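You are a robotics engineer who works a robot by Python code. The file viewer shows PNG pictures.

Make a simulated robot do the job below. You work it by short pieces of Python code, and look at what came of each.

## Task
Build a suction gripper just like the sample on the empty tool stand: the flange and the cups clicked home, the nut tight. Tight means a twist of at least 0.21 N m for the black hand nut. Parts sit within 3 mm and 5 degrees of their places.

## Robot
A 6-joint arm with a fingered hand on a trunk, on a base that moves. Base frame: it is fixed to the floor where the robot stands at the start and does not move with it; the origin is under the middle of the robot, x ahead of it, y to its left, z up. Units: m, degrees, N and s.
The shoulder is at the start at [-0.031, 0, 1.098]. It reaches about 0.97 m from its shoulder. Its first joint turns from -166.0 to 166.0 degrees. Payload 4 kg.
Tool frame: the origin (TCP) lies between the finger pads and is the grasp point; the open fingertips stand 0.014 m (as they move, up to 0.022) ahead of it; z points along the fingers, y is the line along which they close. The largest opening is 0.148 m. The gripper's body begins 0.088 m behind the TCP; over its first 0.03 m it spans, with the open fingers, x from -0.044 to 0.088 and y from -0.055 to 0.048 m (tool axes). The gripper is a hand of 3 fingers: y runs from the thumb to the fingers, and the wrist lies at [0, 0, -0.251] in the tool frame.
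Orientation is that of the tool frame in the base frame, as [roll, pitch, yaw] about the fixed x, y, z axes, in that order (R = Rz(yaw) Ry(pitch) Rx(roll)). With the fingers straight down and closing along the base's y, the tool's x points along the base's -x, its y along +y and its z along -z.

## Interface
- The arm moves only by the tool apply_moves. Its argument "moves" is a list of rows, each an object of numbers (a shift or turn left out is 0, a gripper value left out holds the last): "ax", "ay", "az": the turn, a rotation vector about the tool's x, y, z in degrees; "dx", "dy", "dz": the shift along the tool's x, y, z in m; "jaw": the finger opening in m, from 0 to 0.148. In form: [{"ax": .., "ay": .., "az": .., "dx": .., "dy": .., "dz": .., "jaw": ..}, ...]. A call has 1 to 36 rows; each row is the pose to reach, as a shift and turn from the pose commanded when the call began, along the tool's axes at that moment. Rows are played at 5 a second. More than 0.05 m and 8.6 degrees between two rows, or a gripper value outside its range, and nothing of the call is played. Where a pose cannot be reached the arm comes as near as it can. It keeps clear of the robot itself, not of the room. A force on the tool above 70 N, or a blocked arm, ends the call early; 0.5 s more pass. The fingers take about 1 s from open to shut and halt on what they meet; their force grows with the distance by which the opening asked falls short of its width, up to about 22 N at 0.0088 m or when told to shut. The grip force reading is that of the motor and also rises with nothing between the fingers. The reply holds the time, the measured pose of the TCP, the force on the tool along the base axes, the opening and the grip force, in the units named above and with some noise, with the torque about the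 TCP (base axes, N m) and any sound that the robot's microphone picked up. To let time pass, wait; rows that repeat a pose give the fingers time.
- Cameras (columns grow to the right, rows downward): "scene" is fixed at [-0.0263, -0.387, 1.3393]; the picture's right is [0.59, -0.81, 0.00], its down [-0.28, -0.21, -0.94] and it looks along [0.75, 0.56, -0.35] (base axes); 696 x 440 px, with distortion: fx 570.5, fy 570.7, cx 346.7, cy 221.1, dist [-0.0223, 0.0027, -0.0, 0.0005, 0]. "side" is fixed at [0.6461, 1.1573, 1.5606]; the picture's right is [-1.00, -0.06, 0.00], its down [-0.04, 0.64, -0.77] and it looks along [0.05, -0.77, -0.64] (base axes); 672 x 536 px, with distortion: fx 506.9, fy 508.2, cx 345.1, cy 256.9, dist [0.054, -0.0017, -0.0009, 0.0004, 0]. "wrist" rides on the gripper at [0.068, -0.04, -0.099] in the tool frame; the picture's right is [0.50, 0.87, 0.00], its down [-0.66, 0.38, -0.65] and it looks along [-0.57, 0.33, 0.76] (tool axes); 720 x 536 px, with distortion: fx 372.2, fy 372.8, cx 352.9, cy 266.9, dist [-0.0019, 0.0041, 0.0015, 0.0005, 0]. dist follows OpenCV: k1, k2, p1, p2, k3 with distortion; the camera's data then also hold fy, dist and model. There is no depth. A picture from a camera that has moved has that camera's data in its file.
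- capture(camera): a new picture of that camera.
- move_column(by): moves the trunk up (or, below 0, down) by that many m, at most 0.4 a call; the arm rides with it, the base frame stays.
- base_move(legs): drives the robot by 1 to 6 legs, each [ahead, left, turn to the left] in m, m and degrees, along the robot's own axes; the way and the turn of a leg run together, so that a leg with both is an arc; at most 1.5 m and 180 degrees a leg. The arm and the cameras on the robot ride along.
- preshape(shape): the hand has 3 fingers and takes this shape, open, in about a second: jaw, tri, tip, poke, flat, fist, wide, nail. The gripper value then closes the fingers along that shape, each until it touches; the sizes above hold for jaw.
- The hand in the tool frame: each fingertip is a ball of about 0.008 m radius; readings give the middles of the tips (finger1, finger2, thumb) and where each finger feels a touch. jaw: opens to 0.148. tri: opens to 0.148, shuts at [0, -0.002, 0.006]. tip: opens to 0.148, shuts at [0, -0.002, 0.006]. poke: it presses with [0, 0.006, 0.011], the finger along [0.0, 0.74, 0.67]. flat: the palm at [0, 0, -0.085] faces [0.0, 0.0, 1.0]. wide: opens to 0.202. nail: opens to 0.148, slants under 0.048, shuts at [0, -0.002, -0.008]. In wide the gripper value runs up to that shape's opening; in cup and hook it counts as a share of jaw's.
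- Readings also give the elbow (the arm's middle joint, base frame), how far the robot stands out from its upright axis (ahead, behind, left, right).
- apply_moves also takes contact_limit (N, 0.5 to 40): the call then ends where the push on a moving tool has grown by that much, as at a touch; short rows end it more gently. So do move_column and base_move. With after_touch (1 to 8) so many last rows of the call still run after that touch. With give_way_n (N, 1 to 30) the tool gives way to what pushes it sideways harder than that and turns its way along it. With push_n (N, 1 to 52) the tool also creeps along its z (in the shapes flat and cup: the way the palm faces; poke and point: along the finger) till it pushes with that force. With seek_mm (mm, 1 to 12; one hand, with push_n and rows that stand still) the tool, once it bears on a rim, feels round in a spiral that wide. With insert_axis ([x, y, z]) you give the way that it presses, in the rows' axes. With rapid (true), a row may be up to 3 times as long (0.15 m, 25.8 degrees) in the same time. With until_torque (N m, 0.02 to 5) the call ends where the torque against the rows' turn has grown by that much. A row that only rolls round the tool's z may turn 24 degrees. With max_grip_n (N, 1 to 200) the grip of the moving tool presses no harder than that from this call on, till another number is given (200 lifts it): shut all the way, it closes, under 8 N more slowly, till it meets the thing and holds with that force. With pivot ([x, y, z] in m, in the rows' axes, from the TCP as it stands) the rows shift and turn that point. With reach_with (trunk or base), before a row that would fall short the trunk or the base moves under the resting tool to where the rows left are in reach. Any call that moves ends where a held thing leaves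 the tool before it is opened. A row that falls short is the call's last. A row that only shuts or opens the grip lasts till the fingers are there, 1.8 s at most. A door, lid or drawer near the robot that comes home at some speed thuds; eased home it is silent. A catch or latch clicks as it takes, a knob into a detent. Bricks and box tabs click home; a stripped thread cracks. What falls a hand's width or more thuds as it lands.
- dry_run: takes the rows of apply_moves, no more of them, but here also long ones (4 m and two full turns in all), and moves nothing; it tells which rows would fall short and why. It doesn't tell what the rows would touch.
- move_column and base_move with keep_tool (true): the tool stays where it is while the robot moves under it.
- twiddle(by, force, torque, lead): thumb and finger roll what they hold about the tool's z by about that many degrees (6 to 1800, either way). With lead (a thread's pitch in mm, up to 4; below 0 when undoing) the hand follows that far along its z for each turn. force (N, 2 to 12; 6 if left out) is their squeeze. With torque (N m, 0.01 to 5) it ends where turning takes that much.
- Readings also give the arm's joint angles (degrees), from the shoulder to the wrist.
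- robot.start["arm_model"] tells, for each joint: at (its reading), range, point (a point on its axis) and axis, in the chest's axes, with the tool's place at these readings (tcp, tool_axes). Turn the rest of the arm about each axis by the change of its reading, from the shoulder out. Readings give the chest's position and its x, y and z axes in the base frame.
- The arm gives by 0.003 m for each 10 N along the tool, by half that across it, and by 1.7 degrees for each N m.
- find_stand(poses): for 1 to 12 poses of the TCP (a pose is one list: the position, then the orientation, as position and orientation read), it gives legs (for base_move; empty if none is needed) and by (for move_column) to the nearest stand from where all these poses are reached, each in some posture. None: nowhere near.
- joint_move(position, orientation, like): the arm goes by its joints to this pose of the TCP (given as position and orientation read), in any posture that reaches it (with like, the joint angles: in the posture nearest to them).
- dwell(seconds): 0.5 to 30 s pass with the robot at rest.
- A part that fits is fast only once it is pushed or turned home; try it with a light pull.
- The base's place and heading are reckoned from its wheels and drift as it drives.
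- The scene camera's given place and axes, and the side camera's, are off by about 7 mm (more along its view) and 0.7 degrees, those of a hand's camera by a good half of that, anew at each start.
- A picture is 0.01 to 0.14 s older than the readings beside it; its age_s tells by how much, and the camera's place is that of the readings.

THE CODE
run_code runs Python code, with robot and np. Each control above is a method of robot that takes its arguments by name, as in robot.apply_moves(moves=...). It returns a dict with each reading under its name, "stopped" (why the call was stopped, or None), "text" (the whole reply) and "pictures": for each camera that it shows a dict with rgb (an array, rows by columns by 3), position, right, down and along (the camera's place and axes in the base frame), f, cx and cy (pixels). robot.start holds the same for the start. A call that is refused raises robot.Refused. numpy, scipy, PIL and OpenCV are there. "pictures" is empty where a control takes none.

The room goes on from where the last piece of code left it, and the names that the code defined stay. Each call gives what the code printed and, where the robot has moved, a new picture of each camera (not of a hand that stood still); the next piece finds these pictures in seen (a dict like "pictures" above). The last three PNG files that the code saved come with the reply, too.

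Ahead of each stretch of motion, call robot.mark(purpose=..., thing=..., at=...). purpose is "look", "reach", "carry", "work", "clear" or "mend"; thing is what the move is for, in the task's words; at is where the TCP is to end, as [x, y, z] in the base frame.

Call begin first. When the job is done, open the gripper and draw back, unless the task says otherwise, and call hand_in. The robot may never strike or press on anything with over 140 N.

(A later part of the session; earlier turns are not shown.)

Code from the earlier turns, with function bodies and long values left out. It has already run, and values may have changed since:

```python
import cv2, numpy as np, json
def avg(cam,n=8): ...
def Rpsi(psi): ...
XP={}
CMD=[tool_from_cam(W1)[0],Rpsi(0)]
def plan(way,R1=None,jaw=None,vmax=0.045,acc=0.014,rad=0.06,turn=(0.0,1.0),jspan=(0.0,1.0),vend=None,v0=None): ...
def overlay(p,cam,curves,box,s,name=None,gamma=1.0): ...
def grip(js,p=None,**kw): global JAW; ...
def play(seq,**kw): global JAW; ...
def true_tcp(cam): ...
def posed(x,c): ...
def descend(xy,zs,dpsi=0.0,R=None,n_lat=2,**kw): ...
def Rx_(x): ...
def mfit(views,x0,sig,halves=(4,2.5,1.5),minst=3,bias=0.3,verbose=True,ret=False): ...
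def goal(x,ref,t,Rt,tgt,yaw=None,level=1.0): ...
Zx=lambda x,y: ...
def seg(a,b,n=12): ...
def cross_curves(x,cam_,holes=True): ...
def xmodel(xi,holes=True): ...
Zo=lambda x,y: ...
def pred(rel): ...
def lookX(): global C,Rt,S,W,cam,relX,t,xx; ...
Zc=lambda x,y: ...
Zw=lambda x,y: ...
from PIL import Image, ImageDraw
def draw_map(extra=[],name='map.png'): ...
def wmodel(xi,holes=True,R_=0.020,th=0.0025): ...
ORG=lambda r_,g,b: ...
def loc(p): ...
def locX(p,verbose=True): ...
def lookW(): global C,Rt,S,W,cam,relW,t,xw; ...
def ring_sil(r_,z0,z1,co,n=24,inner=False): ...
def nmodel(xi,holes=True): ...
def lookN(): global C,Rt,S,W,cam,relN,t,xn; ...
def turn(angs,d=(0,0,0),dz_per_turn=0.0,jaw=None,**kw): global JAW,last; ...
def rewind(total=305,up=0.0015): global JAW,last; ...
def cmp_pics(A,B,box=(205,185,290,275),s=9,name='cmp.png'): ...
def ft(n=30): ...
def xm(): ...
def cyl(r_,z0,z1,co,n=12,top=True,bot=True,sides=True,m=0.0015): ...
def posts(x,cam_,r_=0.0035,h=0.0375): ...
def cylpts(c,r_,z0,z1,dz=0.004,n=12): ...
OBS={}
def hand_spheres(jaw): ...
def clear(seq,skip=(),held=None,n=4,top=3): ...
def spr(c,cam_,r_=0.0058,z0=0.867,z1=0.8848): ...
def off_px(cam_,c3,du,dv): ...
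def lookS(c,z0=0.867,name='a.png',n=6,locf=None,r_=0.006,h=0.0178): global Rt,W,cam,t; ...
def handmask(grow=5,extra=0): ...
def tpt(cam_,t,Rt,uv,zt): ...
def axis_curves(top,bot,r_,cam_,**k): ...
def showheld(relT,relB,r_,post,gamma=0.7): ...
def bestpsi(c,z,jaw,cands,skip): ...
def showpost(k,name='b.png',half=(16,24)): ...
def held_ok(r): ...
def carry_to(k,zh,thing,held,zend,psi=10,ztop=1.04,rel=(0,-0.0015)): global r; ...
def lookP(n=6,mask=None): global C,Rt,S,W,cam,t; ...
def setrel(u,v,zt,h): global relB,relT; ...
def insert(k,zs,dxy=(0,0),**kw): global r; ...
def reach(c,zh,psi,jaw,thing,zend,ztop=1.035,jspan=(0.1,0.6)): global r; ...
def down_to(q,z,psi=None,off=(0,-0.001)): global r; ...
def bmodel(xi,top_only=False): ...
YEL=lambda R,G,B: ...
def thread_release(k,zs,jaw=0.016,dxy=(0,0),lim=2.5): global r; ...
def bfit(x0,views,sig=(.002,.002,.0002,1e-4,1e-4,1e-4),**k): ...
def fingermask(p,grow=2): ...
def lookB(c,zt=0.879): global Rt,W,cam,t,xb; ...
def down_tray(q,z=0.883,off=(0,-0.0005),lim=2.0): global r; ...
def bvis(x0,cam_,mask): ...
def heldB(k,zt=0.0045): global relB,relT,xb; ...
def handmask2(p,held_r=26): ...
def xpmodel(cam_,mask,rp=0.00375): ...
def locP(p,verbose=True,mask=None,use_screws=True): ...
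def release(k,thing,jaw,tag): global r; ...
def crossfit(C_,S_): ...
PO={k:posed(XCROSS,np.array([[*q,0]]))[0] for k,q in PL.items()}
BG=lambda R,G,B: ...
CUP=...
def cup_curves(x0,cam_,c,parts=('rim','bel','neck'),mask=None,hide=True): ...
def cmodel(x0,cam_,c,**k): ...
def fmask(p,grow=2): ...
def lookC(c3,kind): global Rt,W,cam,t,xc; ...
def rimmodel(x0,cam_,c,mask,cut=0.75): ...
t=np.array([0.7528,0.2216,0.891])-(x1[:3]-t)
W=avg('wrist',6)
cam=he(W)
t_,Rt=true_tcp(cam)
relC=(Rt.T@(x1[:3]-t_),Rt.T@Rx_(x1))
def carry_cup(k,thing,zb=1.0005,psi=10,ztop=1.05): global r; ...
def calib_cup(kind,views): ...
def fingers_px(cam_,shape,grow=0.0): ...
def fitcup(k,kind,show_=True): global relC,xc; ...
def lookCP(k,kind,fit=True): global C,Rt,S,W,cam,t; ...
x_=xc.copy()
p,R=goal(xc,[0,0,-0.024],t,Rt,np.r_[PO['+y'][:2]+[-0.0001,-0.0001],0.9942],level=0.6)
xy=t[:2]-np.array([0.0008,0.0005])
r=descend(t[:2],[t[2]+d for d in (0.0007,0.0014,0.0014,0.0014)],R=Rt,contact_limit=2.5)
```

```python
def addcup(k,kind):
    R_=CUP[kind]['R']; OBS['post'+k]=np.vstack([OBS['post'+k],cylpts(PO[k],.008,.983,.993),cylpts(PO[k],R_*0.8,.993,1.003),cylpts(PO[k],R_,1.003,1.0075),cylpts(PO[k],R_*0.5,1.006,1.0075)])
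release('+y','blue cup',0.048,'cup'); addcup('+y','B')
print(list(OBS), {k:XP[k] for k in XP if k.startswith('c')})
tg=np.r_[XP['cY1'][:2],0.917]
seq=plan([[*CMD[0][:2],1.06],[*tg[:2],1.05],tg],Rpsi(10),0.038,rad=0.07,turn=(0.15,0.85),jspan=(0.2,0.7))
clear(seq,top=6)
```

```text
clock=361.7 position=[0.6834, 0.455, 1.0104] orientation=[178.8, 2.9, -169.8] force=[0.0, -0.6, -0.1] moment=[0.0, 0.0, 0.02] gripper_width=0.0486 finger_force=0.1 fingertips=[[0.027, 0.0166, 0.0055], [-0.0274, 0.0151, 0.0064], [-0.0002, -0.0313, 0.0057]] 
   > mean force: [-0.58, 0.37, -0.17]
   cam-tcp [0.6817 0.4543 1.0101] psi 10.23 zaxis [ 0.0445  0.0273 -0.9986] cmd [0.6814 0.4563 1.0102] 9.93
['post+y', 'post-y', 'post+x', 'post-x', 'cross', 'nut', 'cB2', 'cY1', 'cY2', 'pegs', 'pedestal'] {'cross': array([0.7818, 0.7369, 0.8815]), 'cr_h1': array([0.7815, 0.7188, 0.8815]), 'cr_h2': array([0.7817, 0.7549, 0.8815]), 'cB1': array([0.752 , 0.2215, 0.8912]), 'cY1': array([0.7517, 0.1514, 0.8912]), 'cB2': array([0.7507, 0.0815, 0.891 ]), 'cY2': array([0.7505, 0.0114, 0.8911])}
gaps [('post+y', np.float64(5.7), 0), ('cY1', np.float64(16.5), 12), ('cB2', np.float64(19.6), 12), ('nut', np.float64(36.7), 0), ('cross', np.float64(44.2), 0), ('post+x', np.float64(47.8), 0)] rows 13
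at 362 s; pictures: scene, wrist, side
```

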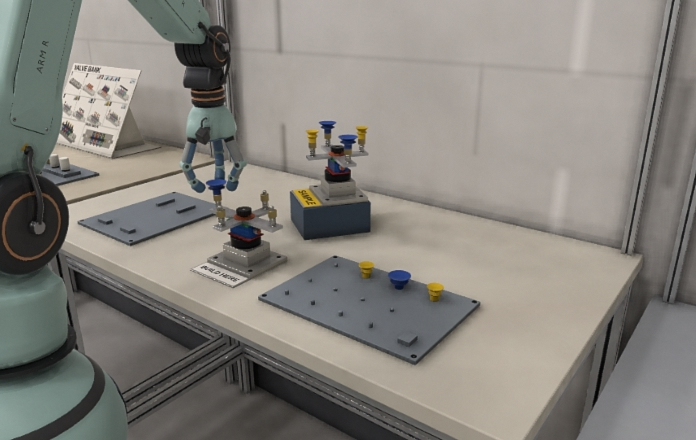

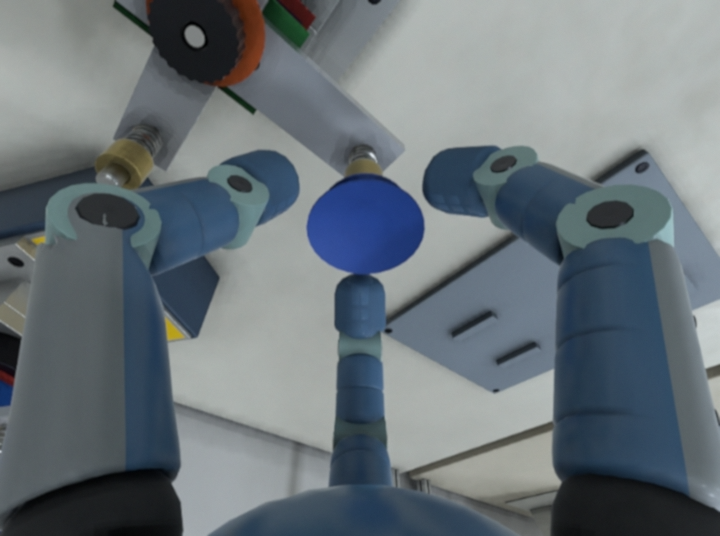

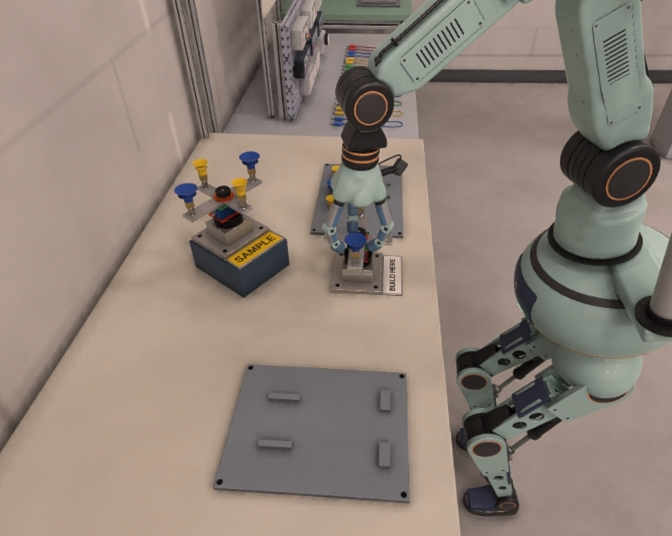

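```python
def reachC(key,jaw,thing,ztop=1.062,psi=10):
    global r
    c=XP[key]; tg=np.r_[np.array(c[:2])-(Rpsi(psi)@np.array([0,-0.0005,0]))[:2],0.917]
    p0=CMD[0].copy(); R0=CMD[1].copy()
    pre=[(p0+[0,0,0.006],R0,None),(p0+[0,0,0.020],R0,None)]
    CMD[0]=p0+[0,0,0.020]
    seq=plan([[*p0[:2],ztop],[*tg[:2],ztop-0.015],tg],Rpsi(psi),jaw,rad=0.07,turn=(0.1,0.8),jspan=(0.2,0.7),v0=0.018)
    CMD[0]=p0; seq=pre+seq
    clear(seq,top=5); print([tuple((q[0]*1000).round(0)) for q in seq[:5]])
    robot.mark(purpose='reach',thing=thing,at=[*tg[:2],0.8957])
    r=play(seq,max_grip_n=200)
reachC('cY1',0.038,'yellow cup')
lookC(XP['cY1'],'Y')
```

```text
gaps [('post+y', np.float64(5.7), 0), ('cY1', np.float64(16.2), 13), ('cB2', np.float64(19.9), 13), ('nut', np.float64(35.8), 0), ('cross', np.float64(43.0), 0)] rows 14
[(np.float64(681.0), np.float64(456.0), np.float64(1016.0)), (np.float64(681.0), np.float64(456.0), np.float64(1030.0)), (np.float64(683.0), np.float64(451.0), np.float64(1052.0)), (np.float64(691.0), np.float64(416.0), np.float64(1059.0)), (np.float64(701.0), np.float64(373.0), np.float64(1058.0))]
clock=365.0 position=[0.7548, 0.15, 0.9169] orientation=[-179.8, 0.0, -169.6] force=[-0.2, 0.6, -0.3] moment=[0.01, 0.04, -0.02] gripper_width=0.0379 finger_force=0.0 fingertips=[[0.023, 0.0128, 0.006], [-0.0245, 0.014, 0.0063], [-0.0002, -0.0275, 0.0065]] 
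   cam-tcp [0.7527 0.1492 0.9163] psi 10.21 zaxis [-0.0002 -0.0051 -1.    ] cmd [0.7516 0.1519 0.917 ] 10.0
['st_fl', 'tR_fl']
pnp mm [0.2708 1.1157 0.2401] deg [-0.0129 -0.0122  0.0148] res [-0.  -0.3  0.   0.3]
mfit [0.7517 0.1509 0.891 ] [ 0.  0. -0.] [] n [79] bias [0.16] med 0.12
tcp [0.753  0.1503 0.9166] 10.2 [-0.     -0.0053 -1.    ] part in tool mm [ 1.17  0.87 25.55]
at 365 s; pictures: scene, wrist, side, a.png
```

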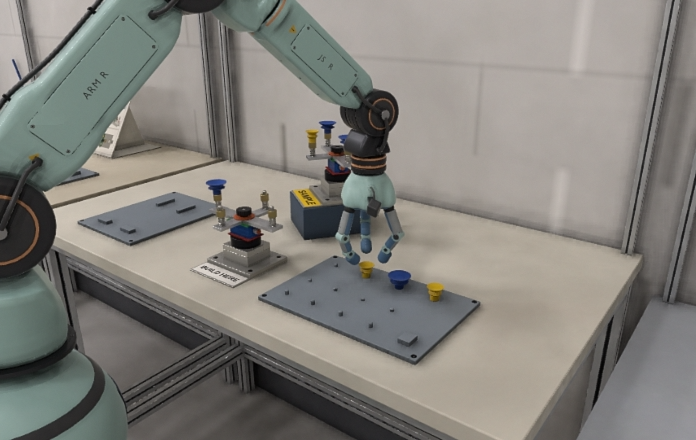

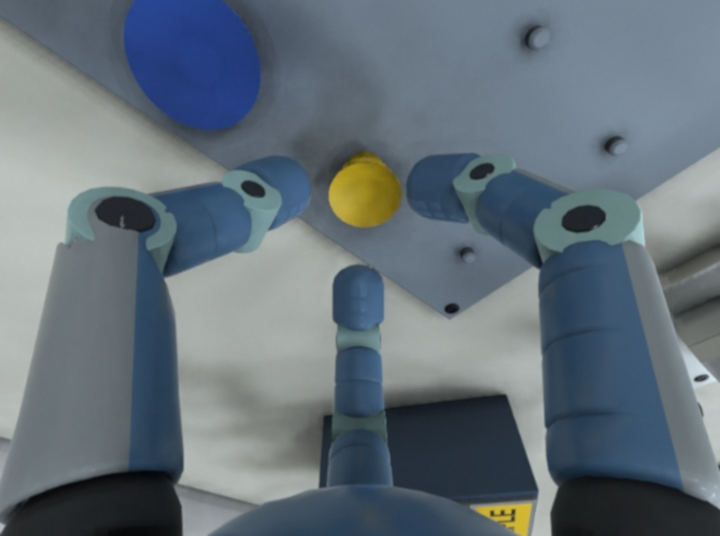

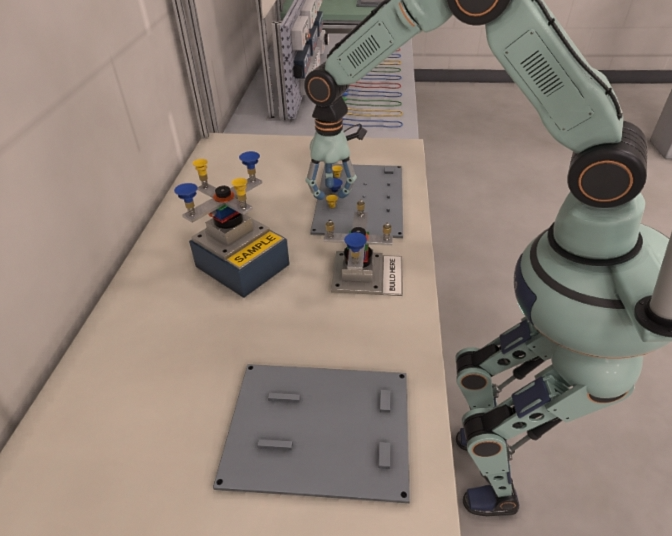

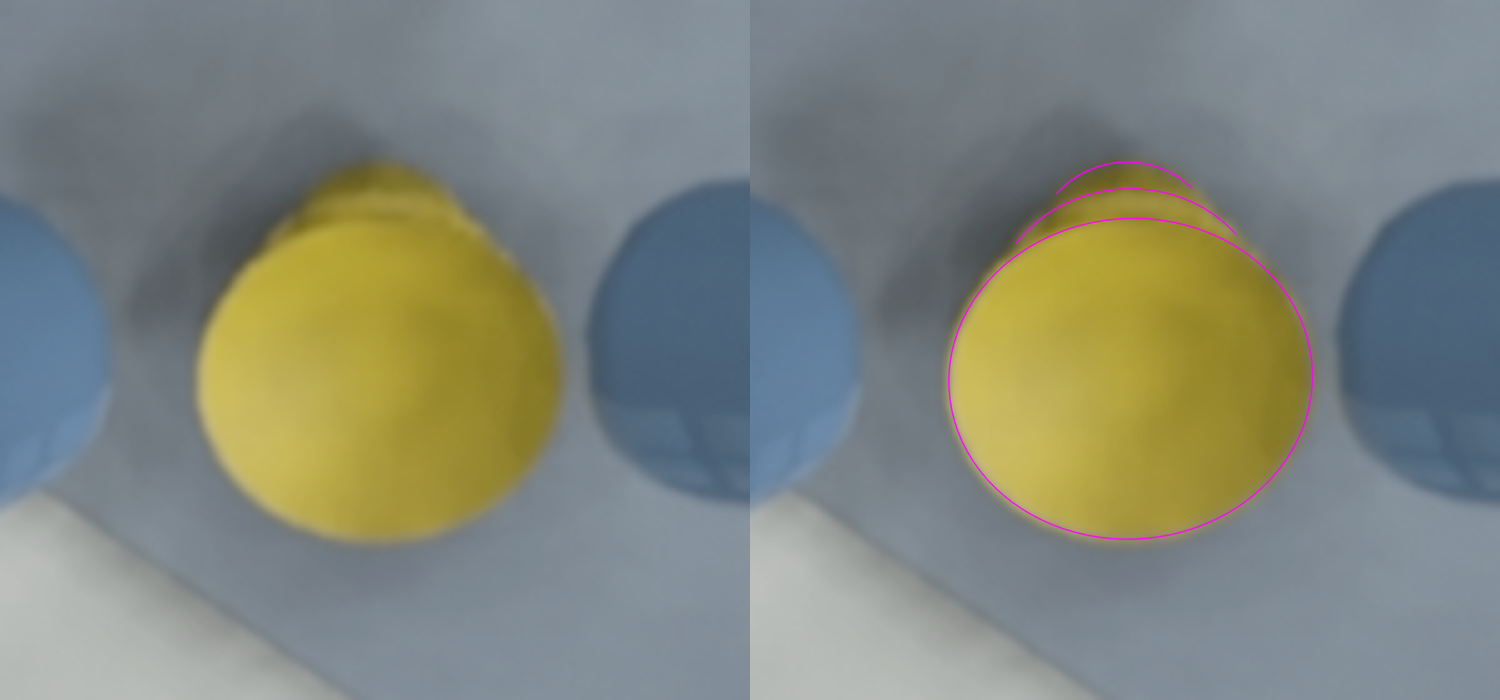

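```python
down_to(xc,0.8957,off=(0,-0.0005))
lookC(xc,'Y')
```

```text
clock=366.1 position=[0.7528, 0.1522, 0.8961] orientation=[-179.8, -0.1, -169.6] force=[-0.4, 0.6, 0.1] moment=[0.0, 0.01, -0.03] gripper_width=0.0379 finger_force=0.2 fingertips=[[0.023, 0.0128, 0.006], [-0.0245, 0.014, 0.0063], [-0.0002, -0.0275, 0.0065]] 
   cam-tcp [0.7528 0.1512 0.8961] psi 10.35 zaxis [-0.0004 -0.0038 -1.    ] cmd [0.7516 0.1513 0.8957] 10.23
['tR_fl']
pnp mm [-0.9353  0.4513  0.0006] deg [0.0033 0.0056 0.0086] res [ 0.1 -0. ]
mfit [0.752  0.1507 0.8911] [ 0. -0. -0.] [] n [83] bias [0.38] med 0.11
tcp [0.7518 0.1517 0.8961] 10.4 [-0.0005 -0.0037 -1.    ] part in tool mm [-0.01 -1.02  4.98]
at 366 s; pictures: scene, wrist, side, a.png
```

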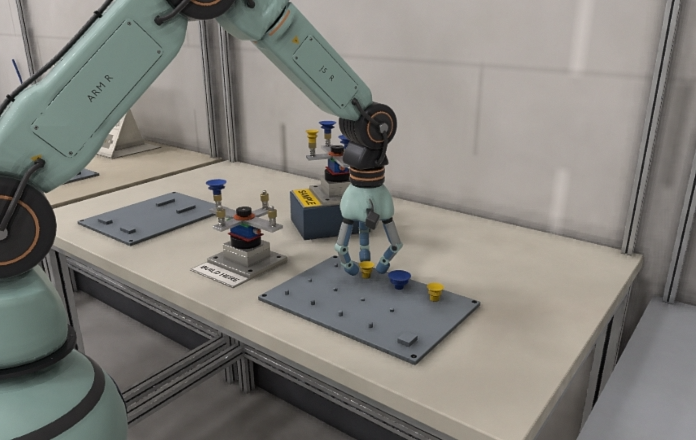

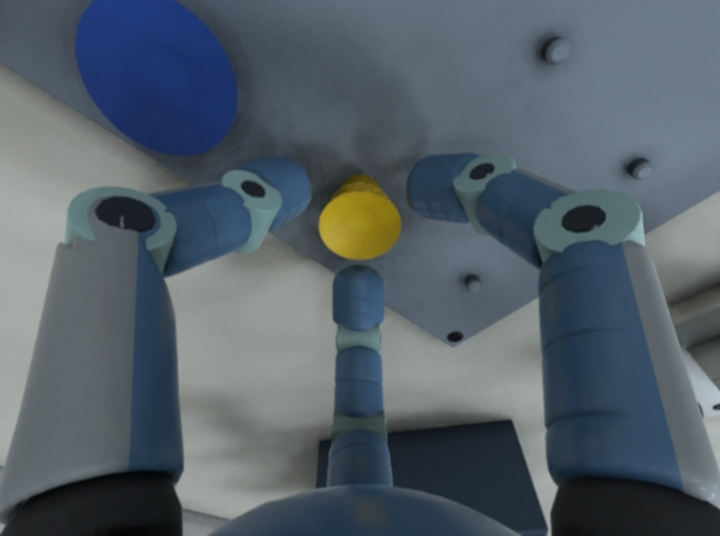

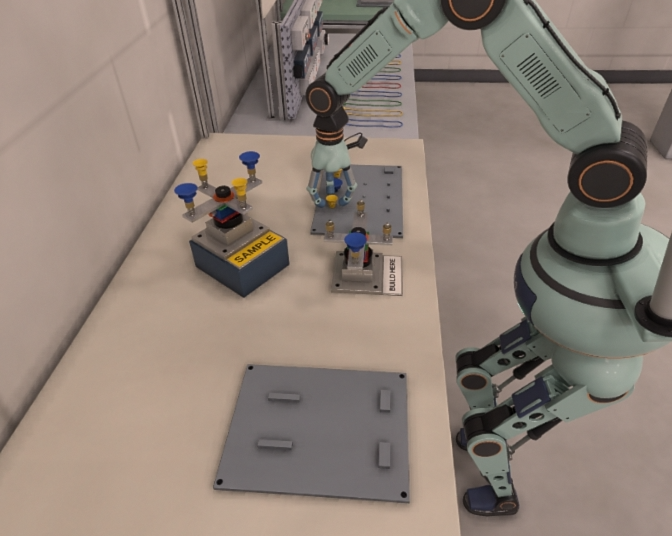

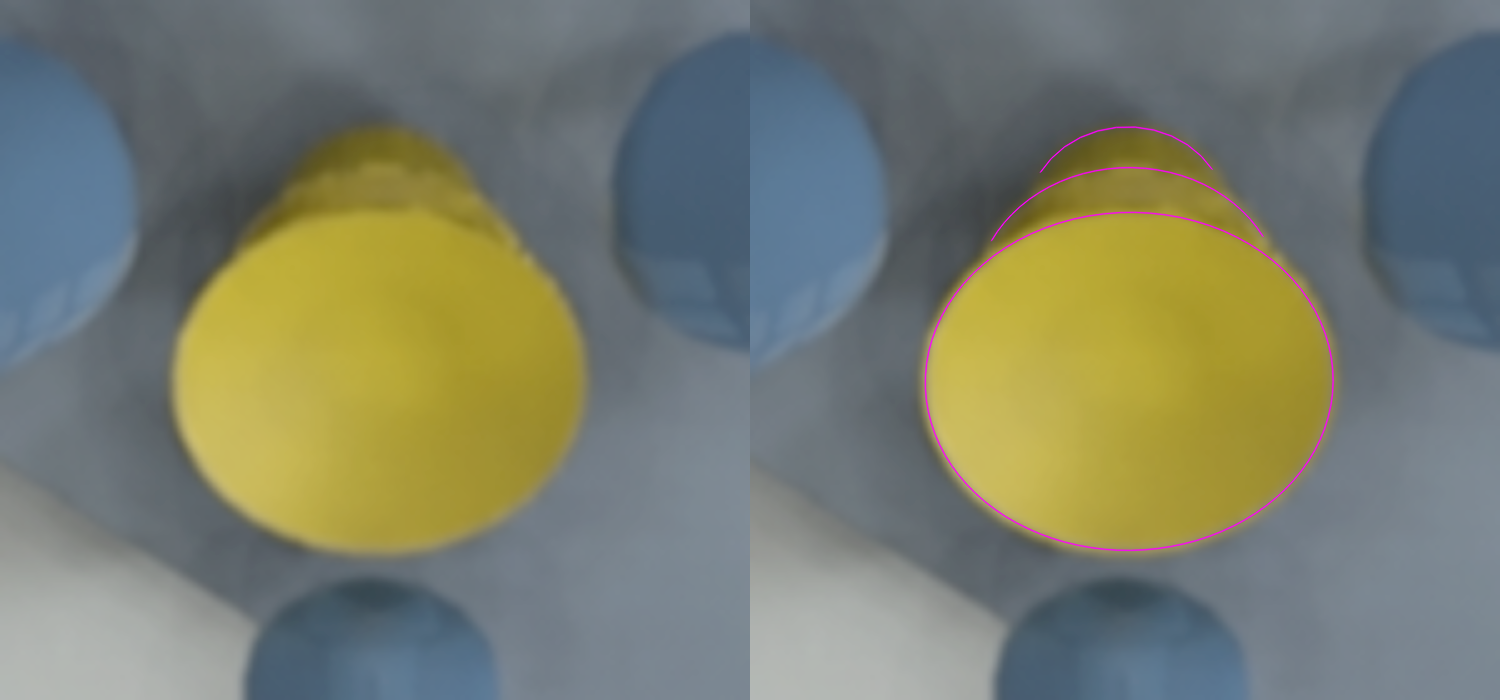

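```python
def heldcup(kind,x0=None):
    """cup pose from the wrist picture alone"""
    global W,cam,t,Rt,xc,relC
    W=avg('wrist',6); cam=loc(W); t,Rt=true_tcp(cam); c=CUP[kind]; fm=fmask(W); x=xc.copy() if x0 is None else x0
    for hv in((5,3),(2,1.5)):
        cur=[q for q in cup_curves(x,cam,c,parts=('bel','neck'),mask=fm)]; rm=rimmodel(x,cam,c,fm,cut=0.8)
        wm=(lambda cur,rm:(lambda z,cam__:rm(z,cam__)+[posed(z,q) for q in cur]))(cur,rm)
        x=mfit([(W,cam,c['ch'],wm)],x,[.002,.002,.002,1e-4,.03,.03],halves=hv,bias=0.05,verbose=False)
    xc=x; relC=(Rt.T@(xc[:3]-t),Rt.T@Rx_(xc)); print('tcp',t,'rel',(relC[0]*1000).round(2),'axis',Rx_(x)[:,2].round(3))
    box=(285,135,435,285)
    Image.fromarray(np.hstack([overlay(W,cam,[],box,4,None,0.7),overlay(W,cam,cmodel(xc,cam,c,mask=fm)(xc,cam),box,4,None,0.7)])).save('a.png')
CMD[0]=t.copy(); CMD[1]=Rt.copy()
r=grip([0.031,0.0],p=t-[0,0,0.0003],max_grip_n=5)
heldcup('Y')
```

```text
clock=367.6 position=[0.7529, 0.1522, 0.8963] orientation=[-179.8, 0.0, -169.6] force=[0.3, -0.1, 1.5] moment=[-0.02, 0.0, -0.03] gripper_width=0.0303 finger_force=5.4 fingertips=[[0.016, 0.0089, 0.0049], [-0.0172, 0.0108, 0.0058], [0.0003, -0.0219, 0.0052]] 
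   > touch: [[0.01, 0.006, 0.0032], [-0.013, 0.0047, 0.0044], [-0.0001, -0.0158, 0.0047]]
   cam-tcp [0.7529 0.1512 0.8962] psi 10.35 zaxis [ 0.0001 -0.0041 -1.    ] cmd [0.7518 0.1517 0.8958] 10.36
['tR_fl']
pnp mm [-0.9713  0.4913  0.0249] deg [0.0038 0.0055 0.0089] res [ 0.1 -0. ]
tcp [0.7519 0.1517 0.8962] rel [-1.45 -3.29  3.62] axis [ 0.088 -0.07   0.994]
at 368 s; pictures: scene, wrist, side, a.png
```

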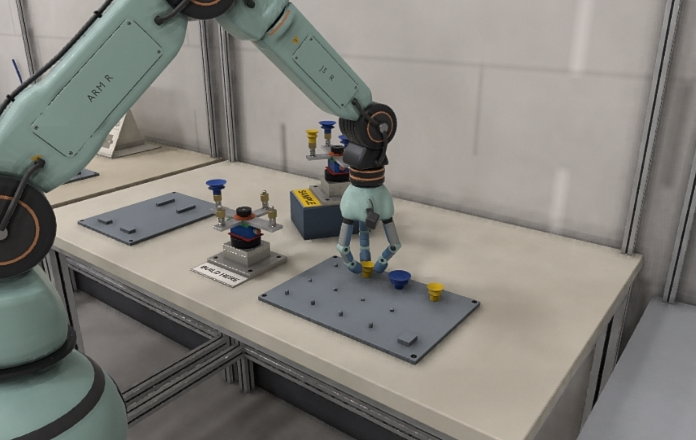

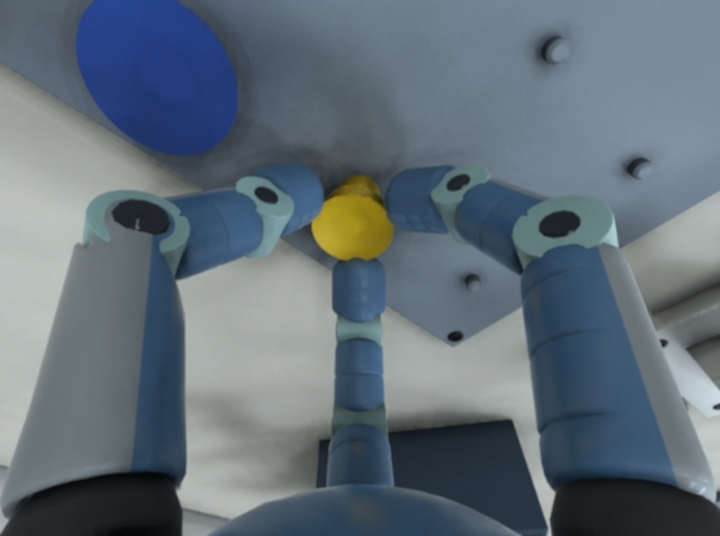

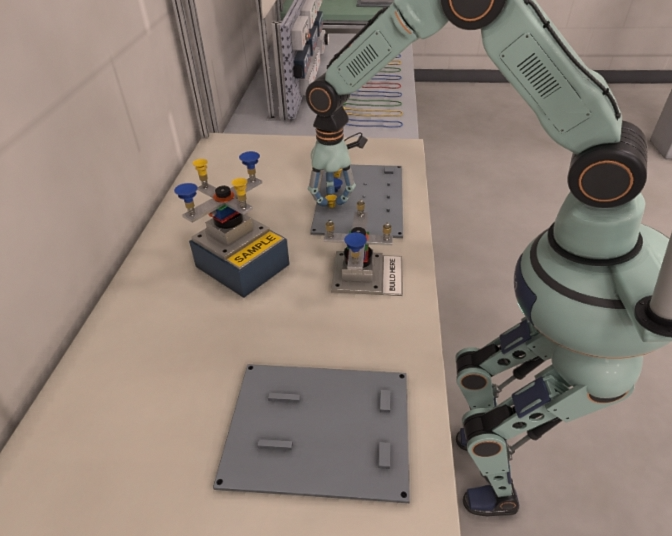

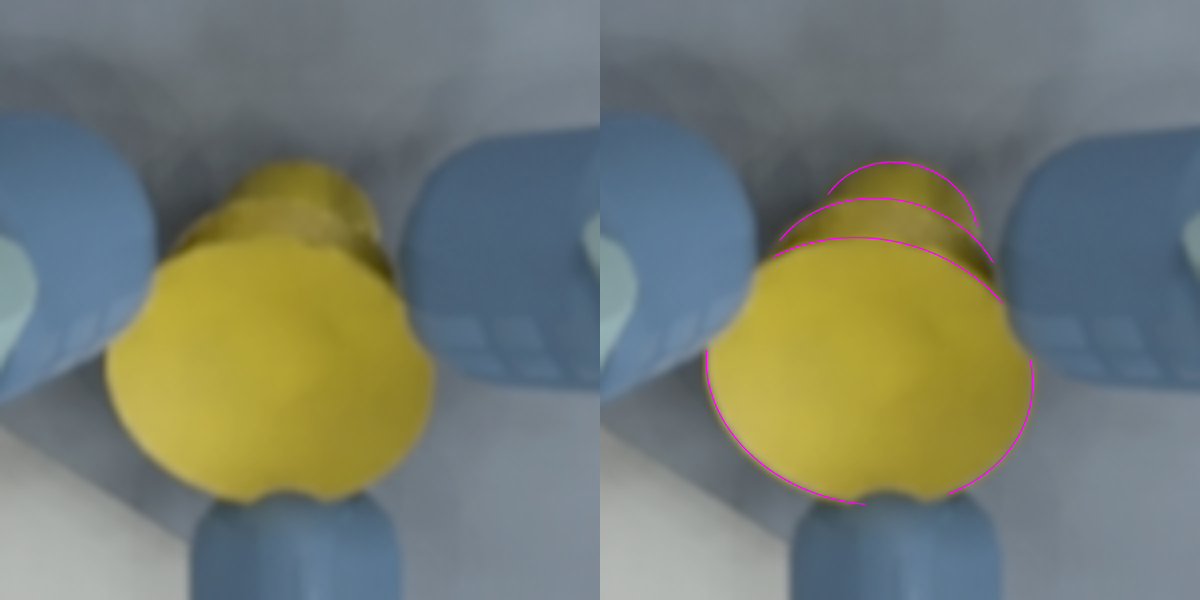

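```python
CMD[0]=t.copy(); CMD[1]=Rt.copy()
del OBS['cY1']
carry_cup('+x','yellow cup',zb=0.999,ztop=1.055)
lookCP('+x','Y')
```

```text
gaps [('post+x', np.float64(3.6), 11), ('cB2', np.float64(13.4), 0), ('post+y', np.float64(40.3), 11), ('cross', np.float64(42.2), 11)] rows 12
clock=370.5 position=[0.7319, 0.3832, 1.0267] orientation=[-175.2, 4.3, -170.2] force=[-0.6, 0.5, 0.7] moment=[0.02, 0.03, 0.0] gripper_width=0.0289 finger_force=5.0 fingertips=[[0.0156, 0.0084, 0.0048], [-0.0172, 0.0108, 0.0058], [0.0003, -0.0219, 0.0052]] 
   > touch: [[0.0102, 0.0063, 0.0035], [-0.0131, 0.007, 0.0046], [0.0002, -0.0163, 0.0054]]
   cam-tcp [0.7308 0.3831 1.0263] psi 9.52 zaxis [ 0.0843 -0.0689 -0.9941] cmd [0.7319 0.3839 1.0262] 9.81
['st_nl', 'tL_fr', 'sa_nl']
pnp mm [ 0.5953  0.6556 -0.0422] deg [-0.0019 -0.0175  0.0394] res [-0.1 -0.   0.1 -0.1  0.1  0.2]
mfit [0.6792 0.3819 0.9532] [-1.33 -0.02  0.04] [] n [111] bias [0.3] med 0.18
locP shift mm [0.03 0.22 0.07]
tcp [0.7314 0.3837 1.0263] 9.3 [ 0.0841 -0.0678 -0.9941]
mfit [0.7343 0.3806 1.0226] [-0.83  0.52  2.24] [] n [90, 105, 114] bias [-0.07  0.   -0.16] med 0.22
wrist rel [-2.94 -2.7   5.02] rim off [ 0.98  0.62 68.55] neck off [-0.37  0.39 44.58] axis [0.056 0.01  0.998]
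all rel [-2.09 -3.21  4.14] rim off [ 0.15  0.04 69.4 ] neck off [-0.79  0.25 45.42] axis [ 0.039 -0.009  0.999]
at 371 s; pictures: scene, wrist, side, a.png, b.png
```

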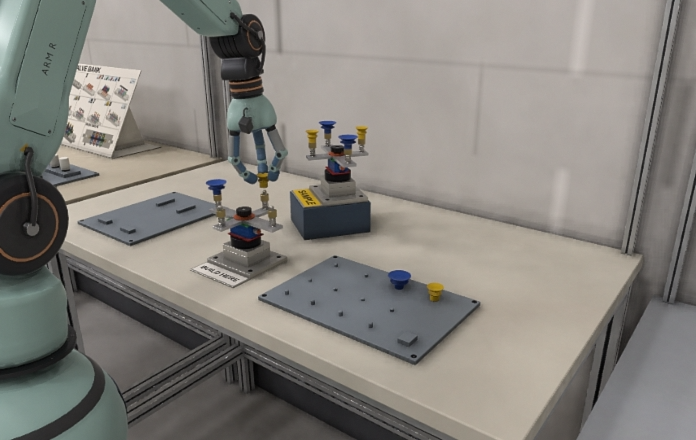

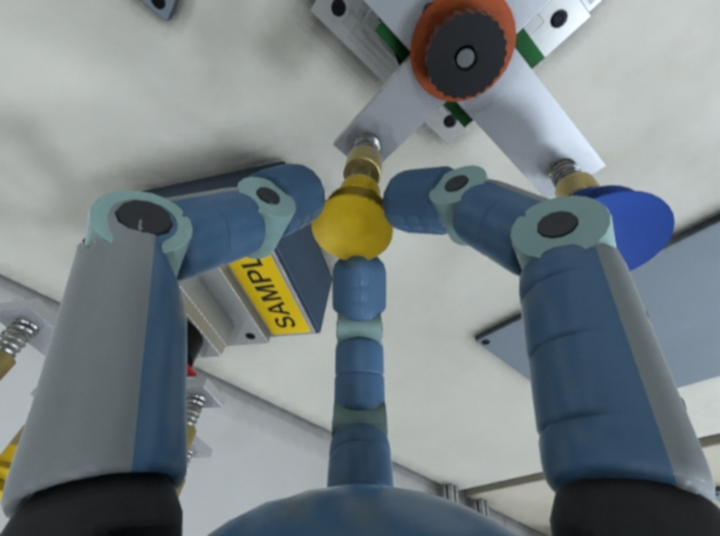

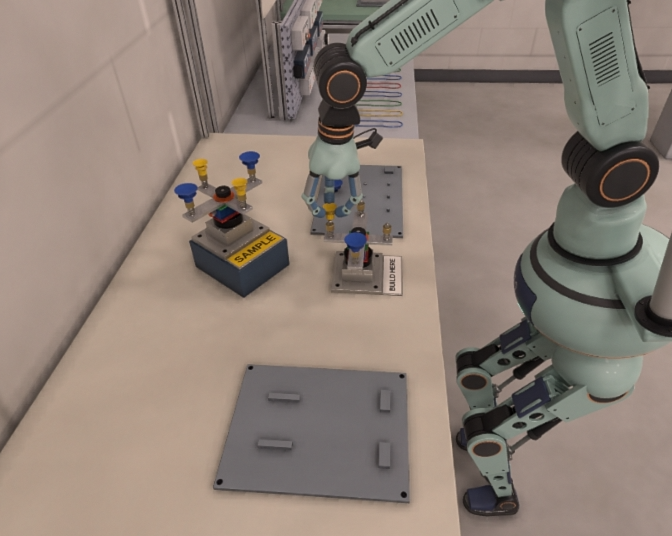

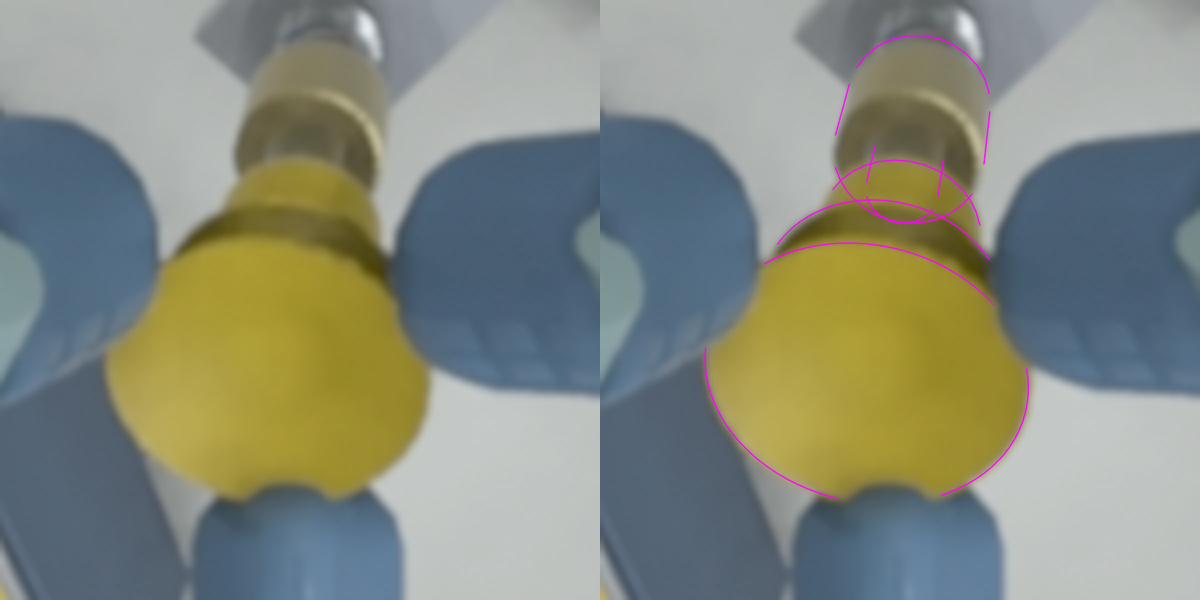

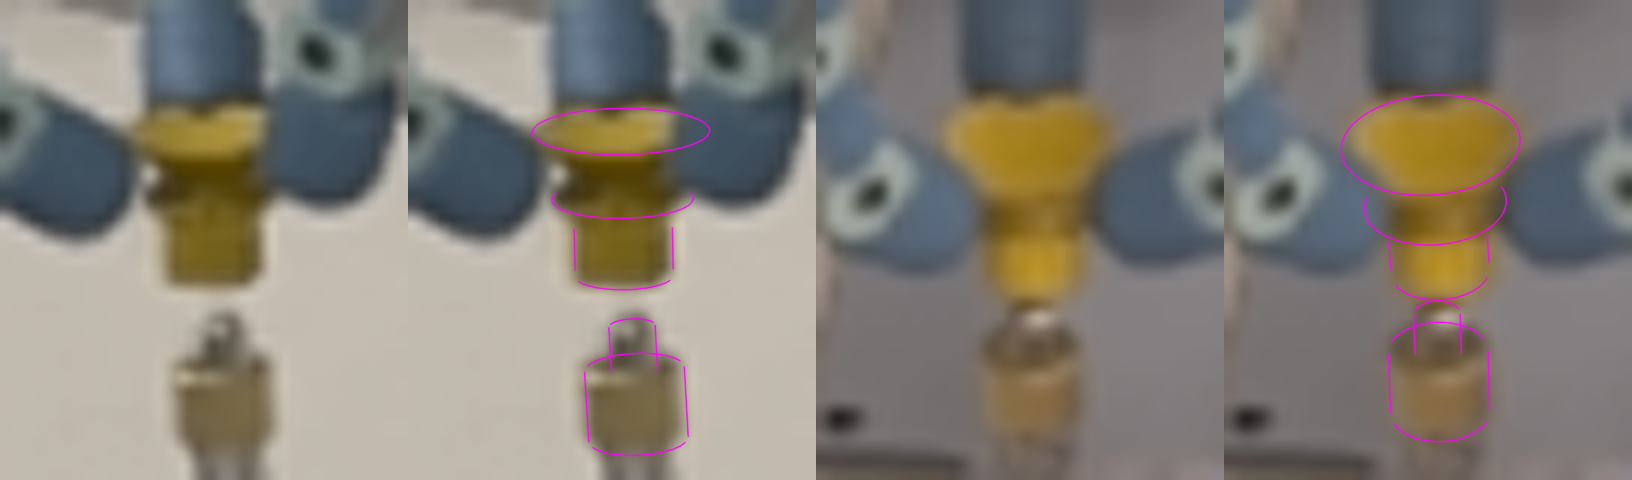

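```python
def near(k,kind,thing,zb=0.994,level=0.85):
    global r
    CMD[0]=t.copy(); CMD[1]=Rt.copy()
    p,R=goal(xc,[0,0,-0.024],t,Rt,np.r_[PO[k][:2],zb],level=level)
    robot.mark(purpose='carry',thing=thing,at=[*p[:2],1.010]); dz=t[2]-p[2]
    r=descend(p[:2],[t[2]-dz*0.3,t[2]-dz*0.7,p[2]],R=R,n_lat=2)
    lookCP(k,kind)
near('+x','Y','yellow cup')
```

```text
clock=371.4 position=[0.7314, 0.3828, 1.0223] orientation=[-174.7, 6.0, -170.1] force=[0.3, 0.4, 0.4] moment=[0.01, -0.01, -0.02] gripper_width=0.0303 finger_force=5.1 fingertips=[[0.0163, 0.0088, 0.0042], [-0.0172, 0.0108, 0.0058], [0.0003, -0.0219, 0.0052]] 
   > touch: [[0.01, 0.0059, 0.0044], [-0.0122, 0.0062, 0.0044], [-0.0003, -0.0165, 0.0039]]
   cam-tcp [0.7305 0.3818 1.0227] psi 9.36 zaxis [ 0.118  -0.0745 -0.9902] cmd [0.7313 0.3837 1.0216] 9.19
['st_nl', 'tL_fr', 'sa_nl']
pnp mm [ 0.1243  1.4902 -0.1028] deg [ 0.0101 -0.0046  0.0326] res [-0.1  0.   0.2 -0.   0.1  0. ]
mfit [0.679  0.3821 0.953 ] [-1.35 -0.06  0.05] [] n [106] bias [0.27] med 0.16
locP shift mm [0.19 0.01 0.27]
tcp [0.7308 0.383  1.0228] 9.2 [ 0.1178 -0.0726 -0.9904]
mfit [0.734  0.3801 1.0194] [-0.81 -0.95  1.28] [] n [88, 121, 104] bias [-0.06  0.01 -0.14] med 0.25
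wrist rel [-2.56 -2.91  4.41] rim off [ 0.14 -0.36 65.74] neck off [-0.4  -0.78 41.75] axis [0.022 0.017 1.   ]
all rel [-2.29 -3.04  3.99] rim off [-0.15 -0.5  66.15] neck off [-0.69 -0.9  42.16] axis [0.022 0.017 1.   ]
at 371 s; pictures: scene, wrist, side, a.png, b.png
```

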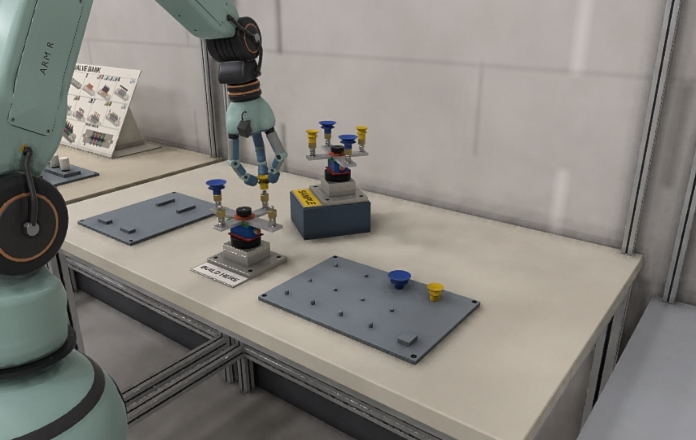

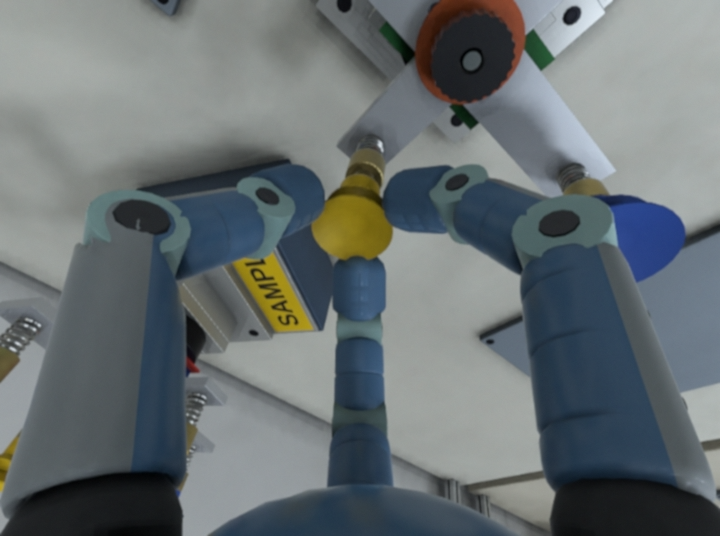

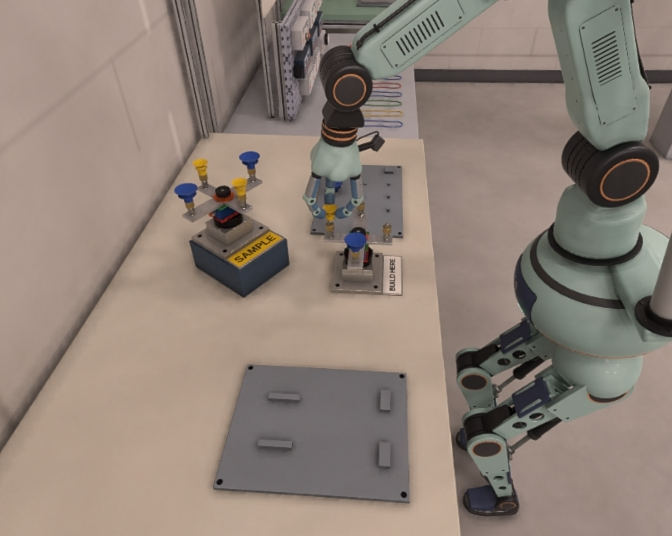

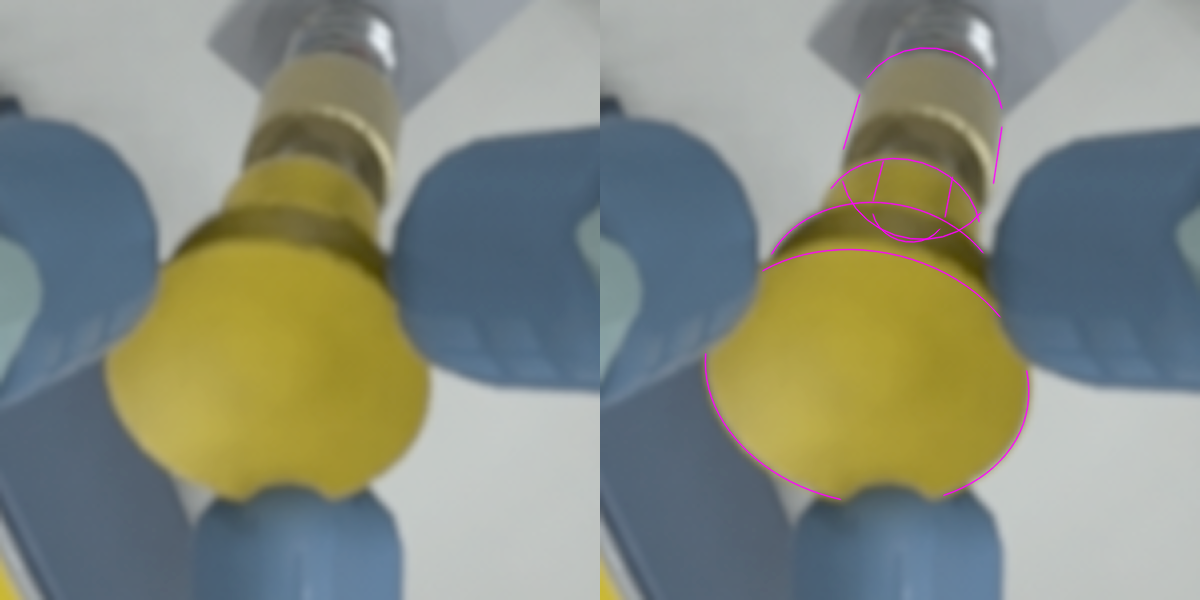

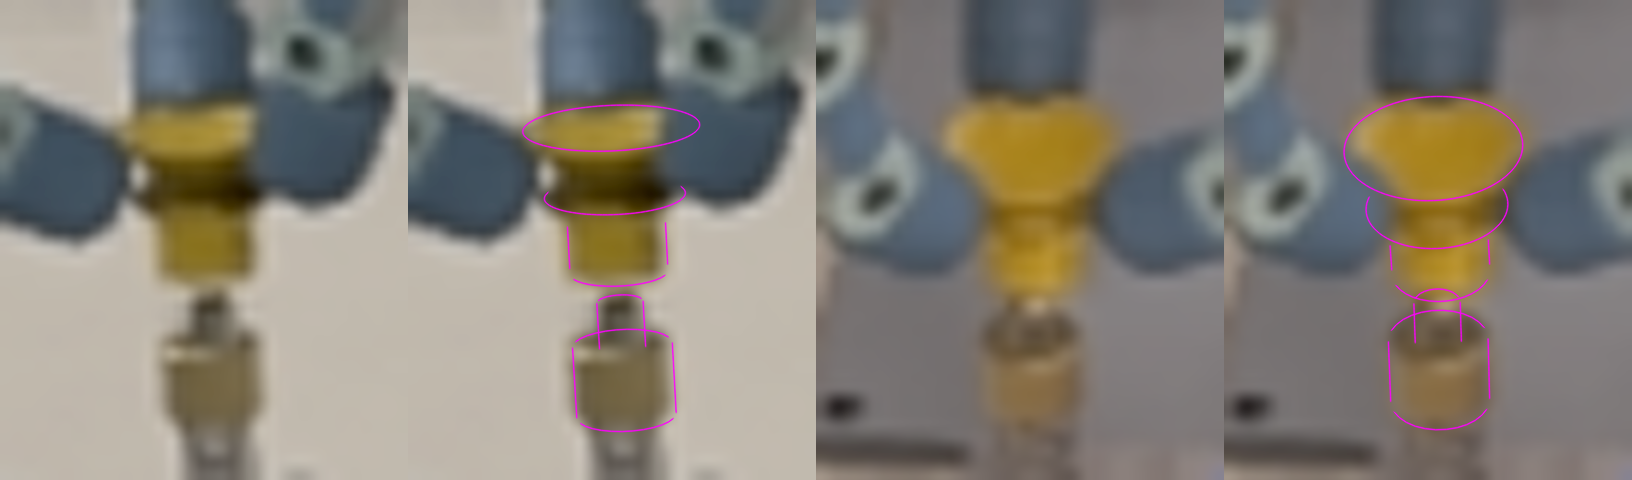

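```python
def pushon(k,kind,thing,level=0.5,lim=3,zend=0.9812,bias=(0,0)):
    global r
    CMD[0]=t.copy(); CMD[1]=Rt.copy()
    p,R=goal(xc,[0,0,-0.024],t,Rt,np.r_[PO[k][:2]+bias,zend],level=level)
    n=int(round((t[2]-p[2])/0.002)); zs=list(np.linspace(t[2],p[2],n+1)[1:])
    robot.mark(purpose='carry',thing=thing,at=list(p+[0,0,0.001]))
    r=descend(p[:2],zs,R=R,n_lat=2,contact_limit=lim)
    lookCP(k,kind)
pushon('+x','Y','yellow cup',bias=(-0.0001,-0.0001))
```

```text
clock=373.3 position=[0.7334, 0.3841, 1.0085] orientation=[-175.0, 6.5, -169.9] force=[-1.5, -0.5, 1.0] moment=[0.01, 0.01, -0.04] gripper_width=0.0265 finger_force=4.2 fingertips=[[0.0141, 0.0076, 0.0037], [-0.0161, 0.0078, 0.0044], [-0.0002, -0.0195, 0.0049]] 
   > touch: [[0.0093, 0.005, 0.0035], [-0.012, 0.0061, 0.0041], [0.0002, -0.0159, 0.0036]]
   > heard: snap
   cam-tcp [0.7322 0.3827 1.0082] psi 9.25 zaxis [ 0.1252 -0.0693 -0.9897] cmd [0.7311 0.3836 1.0086] 9.13
['st_nl', 'tL_fr', 'sa_nl']
pnp mm [-0.2176  1.1869  1.5532] deg [ 0.0171 -0.018   0.063 ] res [-0.1 -0.1  0.2  0.1  0.1  0.2]
mfit [0.6791 0.3819 0.9532] [-1.33  0.03  0.09] [] n [97] bias [0.37] med 0.12
locP shift mm [0.12 0.22 0.07]
tcp [0.7321 0.384  1.0099] 9.1 [ 0.1259 -0.0689 -0.9896]
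mfit [0.7347 0.3804 1.0077] [-0.87  1.24  0.35] [] n [59, 96, 104] bias [-0.06 -0.11 -0.16] med 0.25
wrist rel [-2.51 -3.15  3.73] rim off [ 1.35  0.44 53.52] neck off [ 0.99  0.37 29.52] axis [0.015 0.003 1.   ]
all rel [-1.66 -3.72  2.77] rim off [ 0.49 -0.2  54.43] neck off [ 0.34  0.32 30.44] axis [ 0.006 -0.022  1.   ]
at 373 s; pictures: scene, wrist, side, a.png, b.png
```

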